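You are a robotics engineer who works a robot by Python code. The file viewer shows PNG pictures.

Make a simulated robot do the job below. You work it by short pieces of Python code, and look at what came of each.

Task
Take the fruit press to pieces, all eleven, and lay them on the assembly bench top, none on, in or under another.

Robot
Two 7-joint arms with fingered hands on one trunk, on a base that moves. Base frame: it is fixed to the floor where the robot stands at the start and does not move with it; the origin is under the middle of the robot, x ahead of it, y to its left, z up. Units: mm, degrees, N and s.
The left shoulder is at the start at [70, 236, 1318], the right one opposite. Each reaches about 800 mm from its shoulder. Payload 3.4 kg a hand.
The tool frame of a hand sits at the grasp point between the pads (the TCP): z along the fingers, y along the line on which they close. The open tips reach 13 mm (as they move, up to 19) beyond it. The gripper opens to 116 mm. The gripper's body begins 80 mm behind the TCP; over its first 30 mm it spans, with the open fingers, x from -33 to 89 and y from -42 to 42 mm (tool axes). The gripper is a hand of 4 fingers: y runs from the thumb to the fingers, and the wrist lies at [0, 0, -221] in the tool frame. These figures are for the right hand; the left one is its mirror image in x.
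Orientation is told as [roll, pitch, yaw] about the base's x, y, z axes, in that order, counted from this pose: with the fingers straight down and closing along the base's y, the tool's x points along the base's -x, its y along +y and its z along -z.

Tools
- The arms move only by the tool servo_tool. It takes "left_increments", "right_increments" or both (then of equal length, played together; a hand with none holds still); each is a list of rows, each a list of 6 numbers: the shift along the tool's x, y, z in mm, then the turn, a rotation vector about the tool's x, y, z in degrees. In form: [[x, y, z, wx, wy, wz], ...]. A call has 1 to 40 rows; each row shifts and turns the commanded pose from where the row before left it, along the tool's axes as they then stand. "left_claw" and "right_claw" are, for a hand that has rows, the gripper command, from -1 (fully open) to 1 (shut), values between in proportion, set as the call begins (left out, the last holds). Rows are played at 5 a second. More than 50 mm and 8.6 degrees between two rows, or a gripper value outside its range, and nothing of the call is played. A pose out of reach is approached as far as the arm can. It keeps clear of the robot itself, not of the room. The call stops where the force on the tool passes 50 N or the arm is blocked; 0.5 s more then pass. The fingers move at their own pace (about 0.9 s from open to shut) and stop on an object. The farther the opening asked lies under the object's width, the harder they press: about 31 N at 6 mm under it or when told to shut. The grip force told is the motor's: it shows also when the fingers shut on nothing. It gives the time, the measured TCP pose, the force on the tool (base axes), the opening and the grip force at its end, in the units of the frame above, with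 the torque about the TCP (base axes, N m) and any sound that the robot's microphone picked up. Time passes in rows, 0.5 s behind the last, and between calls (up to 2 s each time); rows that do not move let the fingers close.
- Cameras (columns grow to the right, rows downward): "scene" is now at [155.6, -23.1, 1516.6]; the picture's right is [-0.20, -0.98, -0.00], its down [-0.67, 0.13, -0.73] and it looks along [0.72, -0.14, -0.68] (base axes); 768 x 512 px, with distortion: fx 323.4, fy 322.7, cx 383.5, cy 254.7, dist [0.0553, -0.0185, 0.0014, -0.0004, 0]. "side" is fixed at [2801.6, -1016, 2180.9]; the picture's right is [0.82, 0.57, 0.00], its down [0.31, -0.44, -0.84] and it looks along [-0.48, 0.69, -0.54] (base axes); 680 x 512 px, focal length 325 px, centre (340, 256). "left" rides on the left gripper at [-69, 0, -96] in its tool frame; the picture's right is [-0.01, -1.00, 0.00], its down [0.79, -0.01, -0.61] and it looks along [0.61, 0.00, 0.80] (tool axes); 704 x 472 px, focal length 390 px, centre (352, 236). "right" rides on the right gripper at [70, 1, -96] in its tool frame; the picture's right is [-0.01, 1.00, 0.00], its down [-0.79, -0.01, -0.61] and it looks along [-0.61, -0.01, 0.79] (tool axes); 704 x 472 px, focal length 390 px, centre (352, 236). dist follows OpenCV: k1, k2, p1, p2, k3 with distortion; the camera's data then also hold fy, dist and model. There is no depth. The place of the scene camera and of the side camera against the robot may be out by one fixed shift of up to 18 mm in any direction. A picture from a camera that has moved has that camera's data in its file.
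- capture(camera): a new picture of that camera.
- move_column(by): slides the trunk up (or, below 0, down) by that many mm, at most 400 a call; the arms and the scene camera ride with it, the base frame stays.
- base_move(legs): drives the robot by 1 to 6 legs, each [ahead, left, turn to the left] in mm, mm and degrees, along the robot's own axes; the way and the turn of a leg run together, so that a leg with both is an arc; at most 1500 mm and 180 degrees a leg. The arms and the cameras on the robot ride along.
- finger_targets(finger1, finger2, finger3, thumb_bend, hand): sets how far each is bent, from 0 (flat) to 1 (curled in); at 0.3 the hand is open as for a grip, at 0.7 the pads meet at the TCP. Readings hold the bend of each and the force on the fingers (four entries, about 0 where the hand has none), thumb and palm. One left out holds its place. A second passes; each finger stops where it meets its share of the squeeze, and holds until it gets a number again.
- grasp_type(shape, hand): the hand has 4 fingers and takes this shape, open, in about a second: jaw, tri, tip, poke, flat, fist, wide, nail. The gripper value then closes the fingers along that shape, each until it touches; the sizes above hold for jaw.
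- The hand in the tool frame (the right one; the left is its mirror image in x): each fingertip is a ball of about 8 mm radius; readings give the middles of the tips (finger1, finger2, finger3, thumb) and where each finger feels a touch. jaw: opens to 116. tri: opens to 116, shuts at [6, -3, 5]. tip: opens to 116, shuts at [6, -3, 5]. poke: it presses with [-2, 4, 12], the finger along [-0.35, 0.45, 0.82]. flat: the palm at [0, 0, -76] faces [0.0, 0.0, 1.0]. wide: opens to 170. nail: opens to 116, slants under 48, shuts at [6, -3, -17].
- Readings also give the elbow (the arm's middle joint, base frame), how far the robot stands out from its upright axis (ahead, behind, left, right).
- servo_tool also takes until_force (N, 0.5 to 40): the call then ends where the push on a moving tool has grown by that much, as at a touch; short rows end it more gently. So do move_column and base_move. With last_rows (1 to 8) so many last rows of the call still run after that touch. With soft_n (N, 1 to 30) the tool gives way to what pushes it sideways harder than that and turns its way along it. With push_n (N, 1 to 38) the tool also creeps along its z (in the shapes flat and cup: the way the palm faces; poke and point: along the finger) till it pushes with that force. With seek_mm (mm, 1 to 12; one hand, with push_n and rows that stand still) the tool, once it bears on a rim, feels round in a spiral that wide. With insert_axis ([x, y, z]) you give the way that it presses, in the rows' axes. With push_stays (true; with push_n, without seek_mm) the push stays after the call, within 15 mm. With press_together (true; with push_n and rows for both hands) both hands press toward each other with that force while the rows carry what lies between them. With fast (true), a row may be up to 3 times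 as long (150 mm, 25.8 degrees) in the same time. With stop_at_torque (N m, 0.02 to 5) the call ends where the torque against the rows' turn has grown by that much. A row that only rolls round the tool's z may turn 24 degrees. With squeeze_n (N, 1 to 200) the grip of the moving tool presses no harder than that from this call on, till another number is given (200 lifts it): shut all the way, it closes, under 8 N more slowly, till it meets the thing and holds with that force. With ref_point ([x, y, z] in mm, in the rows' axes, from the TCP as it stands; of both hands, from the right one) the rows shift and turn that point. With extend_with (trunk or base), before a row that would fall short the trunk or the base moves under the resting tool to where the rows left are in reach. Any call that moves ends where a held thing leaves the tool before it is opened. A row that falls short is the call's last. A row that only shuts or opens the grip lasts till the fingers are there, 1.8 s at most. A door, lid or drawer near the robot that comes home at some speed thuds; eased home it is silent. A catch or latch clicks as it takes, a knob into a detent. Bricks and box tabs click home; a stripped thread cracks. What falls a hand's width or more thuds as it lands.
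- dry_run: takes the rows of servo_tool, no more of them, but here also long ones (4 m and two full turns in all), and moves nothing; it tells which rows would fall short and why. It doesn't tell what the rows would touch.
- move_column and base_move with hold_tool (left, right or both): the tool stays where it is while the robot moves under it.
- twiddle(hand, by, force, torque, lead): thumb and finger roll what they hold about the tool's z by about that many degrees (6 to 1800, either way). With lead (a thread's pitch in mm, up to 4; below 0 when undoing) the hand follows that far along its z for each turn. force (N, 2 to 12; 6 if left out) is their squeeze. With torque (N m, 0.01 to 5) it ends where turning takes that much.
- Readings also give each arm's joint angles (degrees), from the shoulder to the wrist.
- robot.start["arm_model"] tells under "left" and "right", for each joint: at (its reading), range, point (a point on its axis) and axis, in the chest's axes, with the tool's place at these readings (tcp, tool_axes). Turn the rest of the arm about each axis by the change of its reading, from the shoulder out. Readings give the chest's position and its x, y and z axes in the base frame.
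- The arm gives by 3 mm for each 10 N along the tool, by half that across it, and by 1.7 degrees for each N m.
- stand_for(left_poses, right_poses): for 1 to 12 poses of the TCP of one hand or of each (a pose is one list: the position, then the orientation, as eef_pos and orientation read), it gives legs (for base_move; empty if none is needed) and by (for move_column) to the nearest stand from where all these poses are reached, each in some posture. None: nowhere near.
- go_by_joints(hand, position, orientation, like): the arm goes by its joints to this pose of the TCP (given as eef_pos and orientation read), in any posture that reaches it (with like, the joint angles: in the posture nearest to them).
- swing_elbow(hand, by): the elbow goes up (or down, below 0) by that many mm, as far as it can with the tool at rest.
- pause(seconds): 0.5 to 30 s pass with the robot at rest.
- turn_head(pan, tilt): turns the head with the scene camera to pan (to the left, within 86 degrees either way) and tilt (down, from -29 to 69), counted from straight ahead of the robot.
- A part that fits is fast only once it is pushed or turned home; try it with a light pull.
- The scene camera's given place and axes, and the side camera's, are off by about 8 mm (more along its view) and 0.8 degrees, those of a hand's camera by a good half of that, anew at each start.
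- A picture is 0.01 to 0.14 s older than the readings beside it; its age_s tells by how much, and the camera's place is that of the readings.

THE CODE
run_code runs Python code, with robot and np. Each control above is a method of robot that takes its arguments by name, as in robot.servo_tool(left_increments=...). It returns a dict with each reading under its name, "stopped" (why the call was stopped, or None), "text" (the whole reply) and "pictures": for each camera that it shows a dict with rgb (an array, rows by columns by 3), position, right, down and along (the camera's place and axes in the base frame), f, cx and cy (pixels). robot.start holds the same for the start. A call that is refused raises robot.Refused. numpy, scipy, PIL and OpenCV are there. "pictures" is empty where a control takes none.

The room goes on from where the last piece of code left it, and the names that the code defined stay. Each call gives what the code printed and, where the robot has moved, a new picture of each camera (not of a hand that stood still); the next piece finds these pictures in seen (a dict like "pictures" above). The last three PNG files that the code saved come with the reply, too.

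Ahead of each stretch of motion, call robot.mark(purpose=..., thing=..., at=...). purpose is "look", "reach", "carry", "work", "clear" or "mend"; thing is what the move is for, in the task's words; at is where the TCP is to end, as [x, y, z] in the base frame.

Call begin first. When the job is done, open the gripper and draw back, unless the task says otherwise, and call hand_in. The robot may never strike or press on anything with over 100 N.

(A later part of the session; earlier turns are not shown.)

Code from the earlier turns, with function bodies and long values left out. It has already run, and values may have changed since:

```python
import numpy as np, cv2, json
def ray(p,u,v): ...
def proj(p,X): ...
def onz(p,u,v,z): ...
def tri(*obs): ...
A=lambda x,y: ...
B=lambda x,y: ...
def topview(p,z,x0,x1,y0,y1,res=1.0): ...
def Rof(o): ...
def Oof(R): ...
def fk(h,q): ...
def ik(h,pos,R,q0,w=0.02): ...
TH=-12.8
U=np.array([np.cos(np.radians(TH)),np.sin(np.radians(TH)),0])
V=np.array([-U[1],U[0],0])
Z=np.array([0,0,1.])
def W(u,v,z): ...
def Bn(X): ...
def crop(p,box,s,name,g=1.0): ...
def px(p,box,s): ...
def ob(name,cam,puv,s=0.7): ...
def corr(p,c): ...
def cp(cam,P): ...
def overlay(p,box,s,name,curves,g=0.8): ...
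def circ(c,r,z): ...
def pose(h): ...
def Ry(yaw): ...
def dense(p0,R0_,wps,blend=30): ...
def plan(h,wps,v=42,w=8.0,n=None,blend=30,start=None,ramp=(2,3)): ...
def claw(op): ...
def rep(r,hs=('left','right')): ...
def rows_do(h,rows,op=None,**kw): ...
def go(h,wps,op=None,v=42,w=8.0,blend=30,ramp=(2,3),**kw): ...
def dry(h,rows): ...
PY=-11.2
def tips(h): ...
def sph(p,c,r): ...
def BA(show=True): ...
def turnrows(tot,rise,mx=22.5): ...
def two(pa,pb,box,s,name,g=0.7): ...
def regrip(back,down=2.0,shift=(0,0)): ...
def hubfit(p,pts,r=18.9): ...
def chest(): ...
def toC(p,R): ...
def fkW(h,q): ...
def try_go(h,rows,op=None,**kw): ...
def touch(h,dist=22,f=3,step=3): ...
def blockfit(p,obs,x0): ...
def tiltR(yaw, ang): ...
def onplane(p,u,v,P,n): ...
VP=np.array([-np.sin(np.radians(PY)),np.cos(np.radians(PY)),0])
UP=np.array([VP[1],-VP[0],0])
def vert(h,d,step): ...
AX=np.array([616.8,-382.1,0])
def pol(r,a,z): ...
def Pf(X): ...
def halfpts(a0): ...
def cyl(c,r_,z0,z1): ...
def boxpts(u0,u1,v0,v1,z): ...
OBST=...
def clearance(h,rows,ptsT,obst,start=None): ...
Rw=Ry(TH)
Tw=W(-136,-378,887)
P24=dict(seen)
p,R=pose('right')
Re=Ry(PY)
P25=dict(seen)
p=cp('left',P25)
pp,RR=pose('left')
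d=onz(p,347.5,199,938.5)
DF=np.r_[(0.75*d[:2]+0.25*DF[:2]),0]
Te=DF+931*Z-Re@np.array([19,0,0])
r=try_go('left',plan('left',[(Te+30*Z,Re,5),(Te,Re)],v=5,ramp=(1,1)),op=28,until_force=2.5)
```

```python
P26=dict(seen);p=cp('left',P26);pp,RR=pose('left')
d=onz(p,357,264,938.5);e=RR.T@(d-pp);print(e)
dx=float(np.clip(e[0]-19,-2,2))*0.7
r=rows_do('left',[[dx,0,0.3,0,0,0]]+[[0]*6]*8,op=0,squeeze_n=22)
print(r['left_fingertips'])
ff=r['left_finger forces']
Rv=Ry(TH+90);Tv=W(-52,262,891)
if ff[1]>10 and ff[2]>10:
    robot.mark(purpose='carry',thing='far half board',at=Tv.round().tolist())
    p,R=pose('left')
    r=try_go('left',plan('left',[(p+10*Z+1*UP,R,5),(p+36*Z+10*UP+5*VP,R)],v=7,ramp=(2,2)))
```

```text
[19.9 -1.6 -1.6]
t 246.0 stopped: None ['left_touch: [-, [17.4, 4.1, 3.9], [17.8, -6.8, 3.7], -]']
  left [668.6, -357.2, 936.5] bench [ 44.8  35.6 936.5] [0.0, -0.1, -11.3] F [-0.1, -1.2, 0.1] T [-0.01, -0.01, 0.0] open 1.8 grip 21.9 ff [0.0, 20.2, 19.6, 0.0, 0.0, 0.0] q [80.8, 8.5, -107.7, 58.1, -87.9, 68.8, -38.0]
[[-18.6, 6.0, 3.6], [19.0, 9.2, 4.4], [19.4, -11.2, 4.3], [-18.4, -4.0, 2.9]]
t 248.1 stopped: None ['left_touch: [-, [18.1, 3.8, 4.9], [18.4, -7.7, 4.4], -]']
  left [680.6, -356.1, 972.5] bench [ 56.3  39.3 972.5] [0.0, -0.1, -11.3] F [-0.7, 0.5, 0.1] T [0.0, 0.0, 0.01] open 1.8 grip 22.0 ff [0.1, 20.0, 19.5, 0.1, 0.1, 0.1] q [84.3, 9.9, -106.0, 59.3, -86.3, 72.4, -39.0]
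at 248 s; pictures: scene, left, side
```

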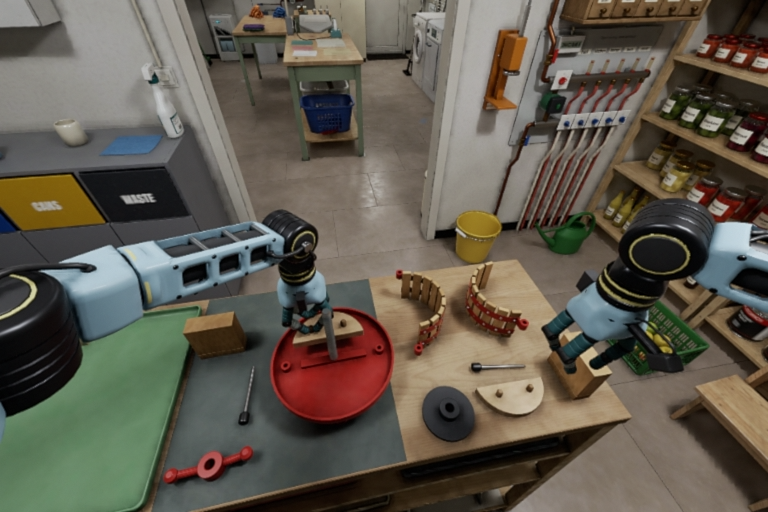

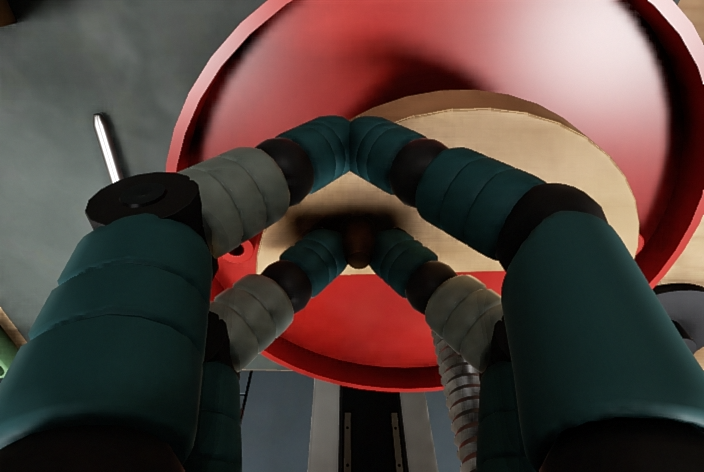

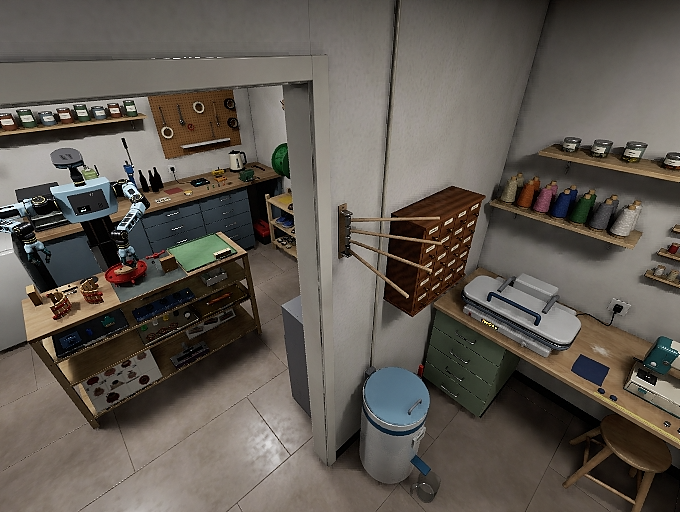

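```python
bp=[pol(r_,a,z) for r_ in(20,40,55,69) for a in np.arange(-84,85,4) for z in(904,922) if r_*np.cos(np.radians(a))>=7]+[AX+9*UP+v*VP+z*Z for v in np.linspace(-68,68,30) for z in(904,922)]
BT=(np.array(bp)-np.array([668.6,-357.2,936.5]))@Ry(-11.3)
OB3={'spindle':OBST['spindle'],'rim':OBST['rim'],'blockL':boxpts(81,118,194,285,956),'nut':boxpts(-160,-118,148,285,897),'pinL':boxpts(-78,50,160,182,878),'tray':boxpts(-170,240,308,320,878)}
Tv=W(-50,258,891)
rowsC=plan('left',[(W(45,130,1003),Ry(5),45),(Tv+105*Z+8*U-10*V,Ry(66),55),(Tv+14*Z,Rv)],v=32,w=7)
cl=clearance('left',rowsC,BT,OB3);print(len(rowsC),cl)
Q=np.array([Bn(x) for x in Tv+BT@Rv.T]);print(Q.min(0),Q.max(0))
if min(v[0] for v in cl.values())>=8:
    r=try_go('left',rowsC)
    r=touch('left',24,2.5)
```

```text
17 {'spindle': (13, 0), 'rim': (38, 1), 'blockL': (27, 12), 'nut': (29, 15), 'pinL': (31, 15), 'tray': (30, 16)}
[-84.1 219.2 858.5] [ 53.2 281.1 876.5]
t 252.8 stopped: None ['left_touch: [-, [18.0, 4.4, 3.7], [18.1, -7.5, 3.6], -]']
  left [624.7, -118.3, 907.2] bench [-50.9 258.9 907.2] [0.2, 0.1, 77.3] F [0.6, -0.9, -0.5] T [0.0, 0.06, 0.03] open 1.8 grip 22.2 ff [0.0, 19.7, 19.3, 0.0, 0.1, 0.0] q [84.1, 54.1, -116.6, 97.8, -98.5, 59.5, 46.8]
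t 254.7 stopped: stopped in row 7 (left hand): the force on the tool changed by as much as was asked; the commanded pose now lies on the row's line, as far along as the tool got ['left_touch: [-, [16.9, 4.1, 4.2], [17.5, -7.2, 3.9], -]']
  left [623.6, -119.1, 891.1] bench [-51.8 257.8 891.1] [0.1, 0.2, 77.3] F [-0.4, 0.5, 1.2] T [-0.02, 0.02, -0.01] open 1.8 grip 22.5 ff [0.0, 20.2, 19.9, 0.0, 0.0, 0.0] q [81.9, 52.6, -116.7, 95.6, -99.2, 57.6, 46.8]
at 255 s; pictures: scene, left, side
```

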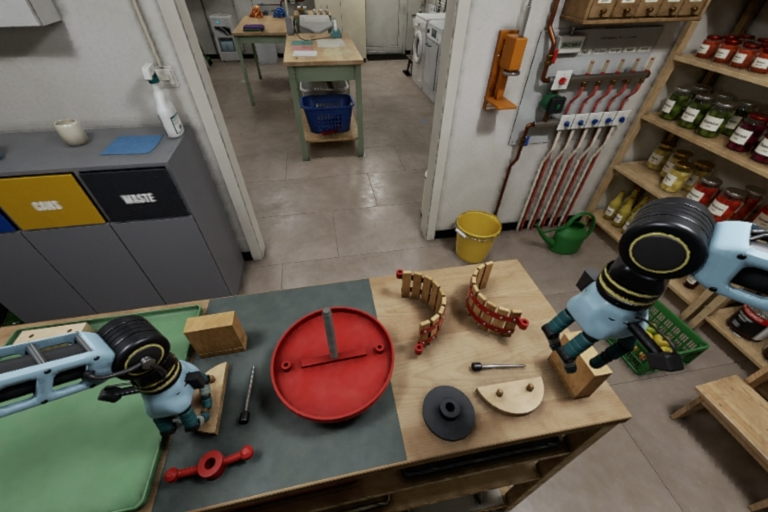

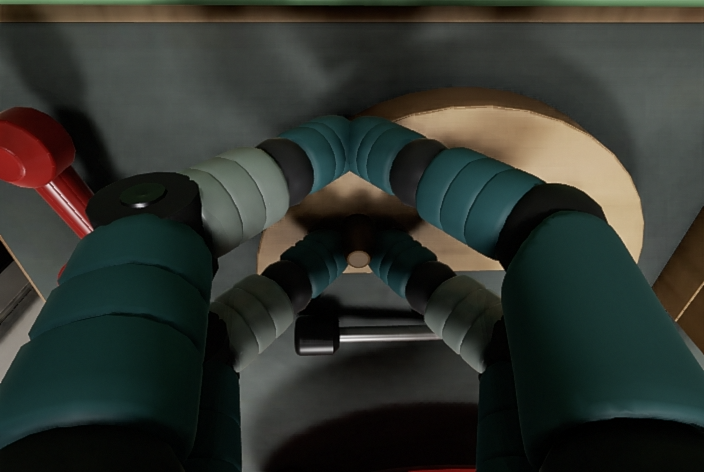

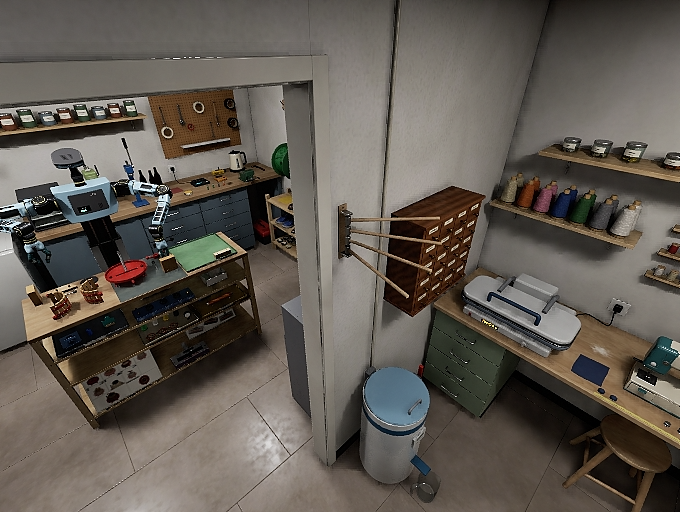

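```python
robot.mark(purpose='clear',thing='far half board',at=W(-170,300,1110).round().tolist())
p,R=pose('left')
r=try_go('left',[[0]*6,[0,0,-1,0,0,0]]+plan('left',[(p+55*Z,R)],v=26,ramp=(2,0)),op=28)
rl=plan('left',[(W(-170,300,1110),R)],ramp=(1,3))
pr,Rr=pose('right');rr=plan('right',[(W(-175,-365,1110),Rr)],n=len(rl))
print(robot.dry_run(left_increments=rl,right_increments=rr)['text'])
r=rep(robot.servo_tool(left_increments=rl,right_increments=rr,left_claw=-1,right_claw=-1))
```

```text
t 256.9 stopped: None []
  left [623.9, -119.5, 948.3] bench [-51.4 257.5 948.3] [0.1, 0.1, 77.3] F [-0.1, -0.2, -0.7] T [0.01, 0.04, 0.03] open 27.6 grip 0.0 ff [0.0, 0.0, 0.1, 0.0, 0.1, 0.0] q [88.0, 57.3, -113.9, 102.7, -97.1, 65.2, 47.1]
every row is in reach
left fingertips at the last pose, as now bent (base frame): [[501.0, -29.0, 1105.0], [492.0, -66.0, 1104.0], [535.0, -75.0, 1104.0], [544.0, -38.0, 1104.0]]
right fingertips at the last pose, as now bent (base frame): [[351.0, -675.0, 1105.0], [388.0, -684.0, 1105.0], [379.0, -723.0, 1105.0], [343.0, -714.0, 1105.0]]
t 259.5 stopped: None []
  left [518.6, -53.2, 1111.0] bench [-168.8  298.8 1111. ] [0.2, 0.1, 77.3] F [0.1, -0.1, 0.5] T [0.01, -0.01, -0.02] open 115.9 grip 0.0 ff [0.0, 0.1, 0.0, 0.0, 0.0, 0.0] q [104.6, 90.2, -101.5, 135.8, -87.6, 92.2, 45.6]
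  right [364.7, -699.0, 1110.9] bench [-175.8 -365.  1110.9] [0.1, 0.2, -12.8] F [0.4, 0.2, -0.2] T [-0.01, 0.0, 0.01] open 115.8 grip 0.1 ff [0.0, 0.0, 0.0, 0.0, 0.0, 0.1] q [70.2, 98.3, -68.3, 134.4, 93.7, -89.6, -53.1]
at 259 s; pictures: scene, right, left, side
```

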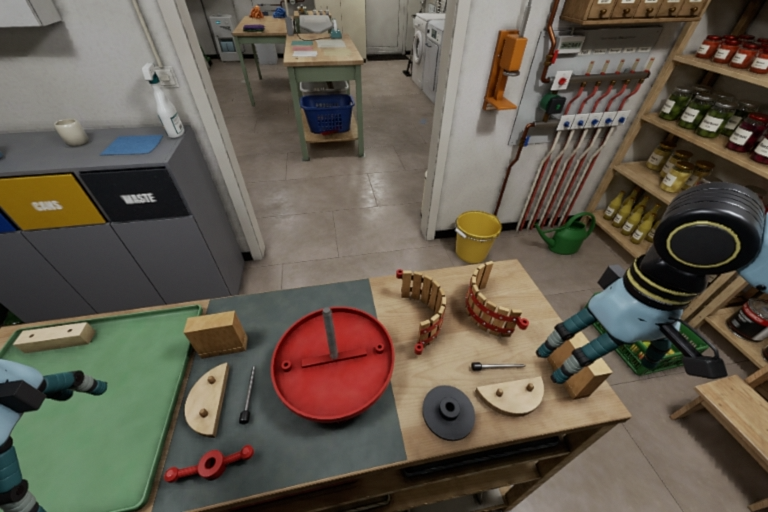

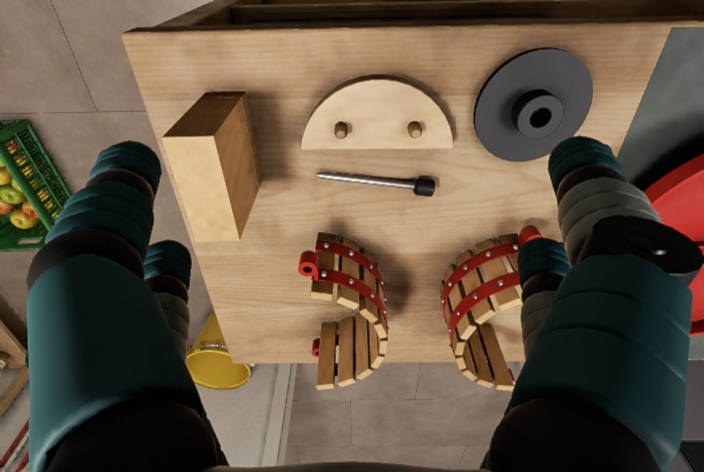

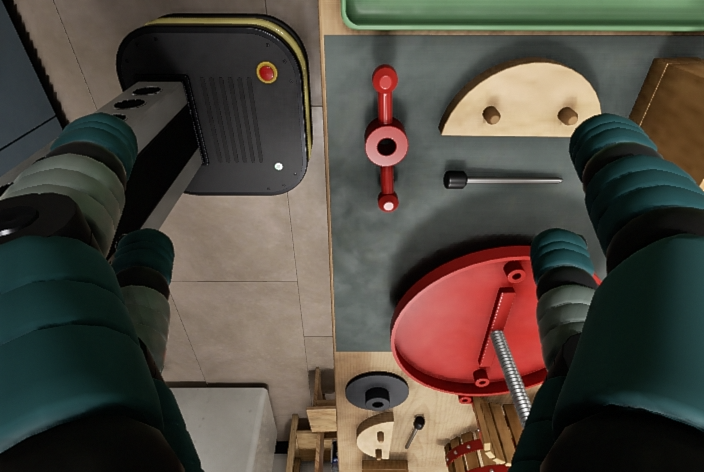

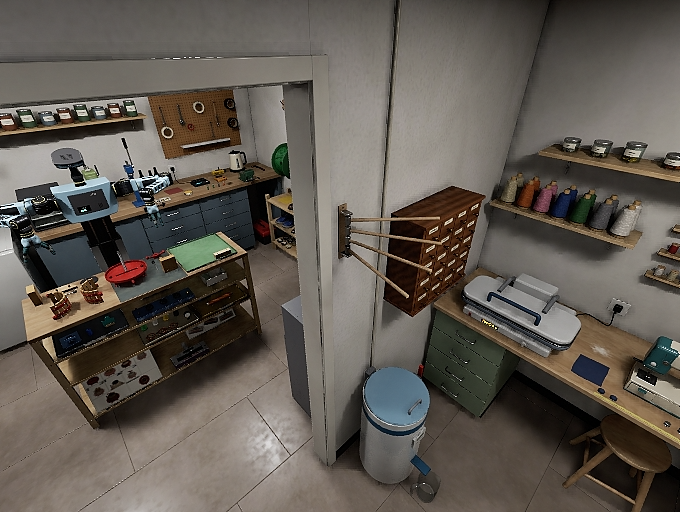

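```python
crop(seen['scene'],(150,250,640,500),3,'a.png',0.8)
```

```text
at 259 s; pictures: a.png
```

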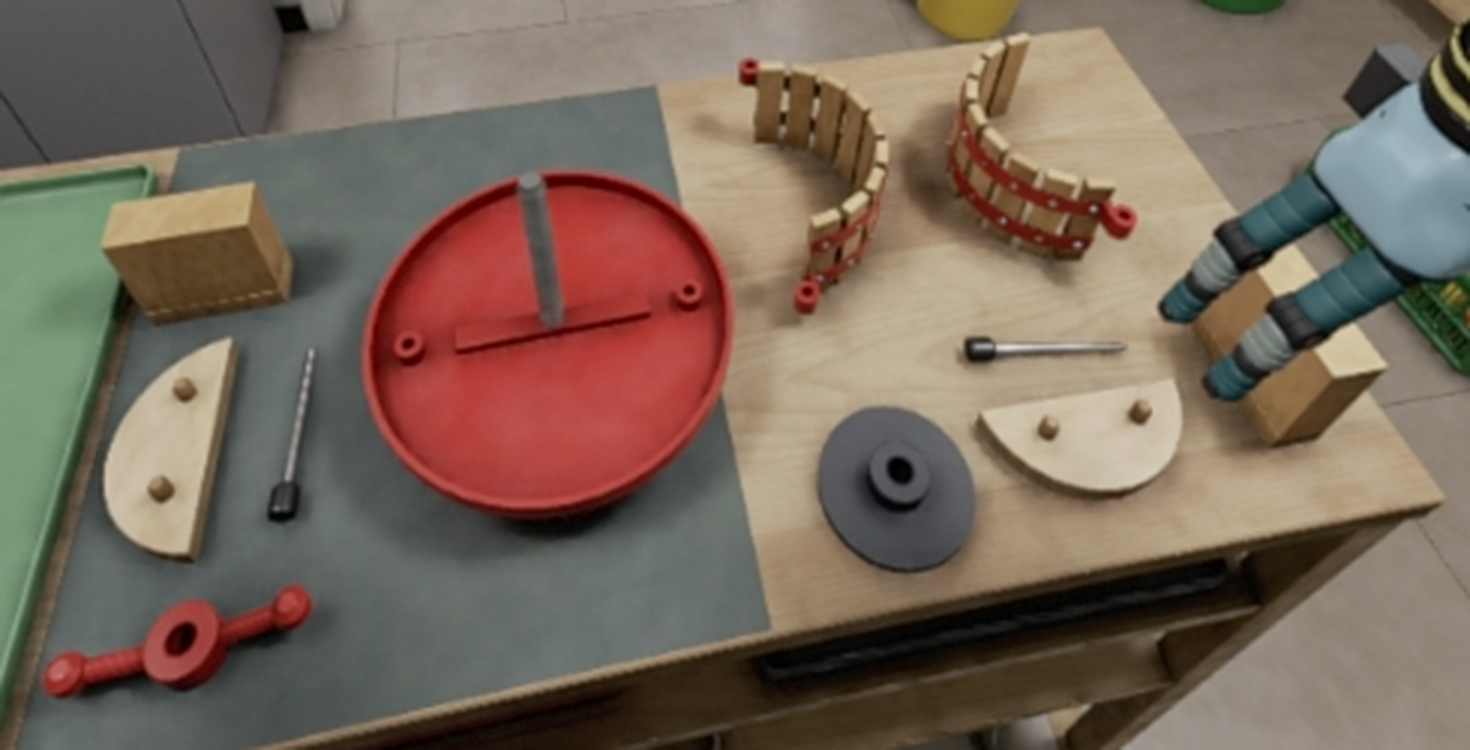

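Request:
hand_in()

```text
Handed in.
```

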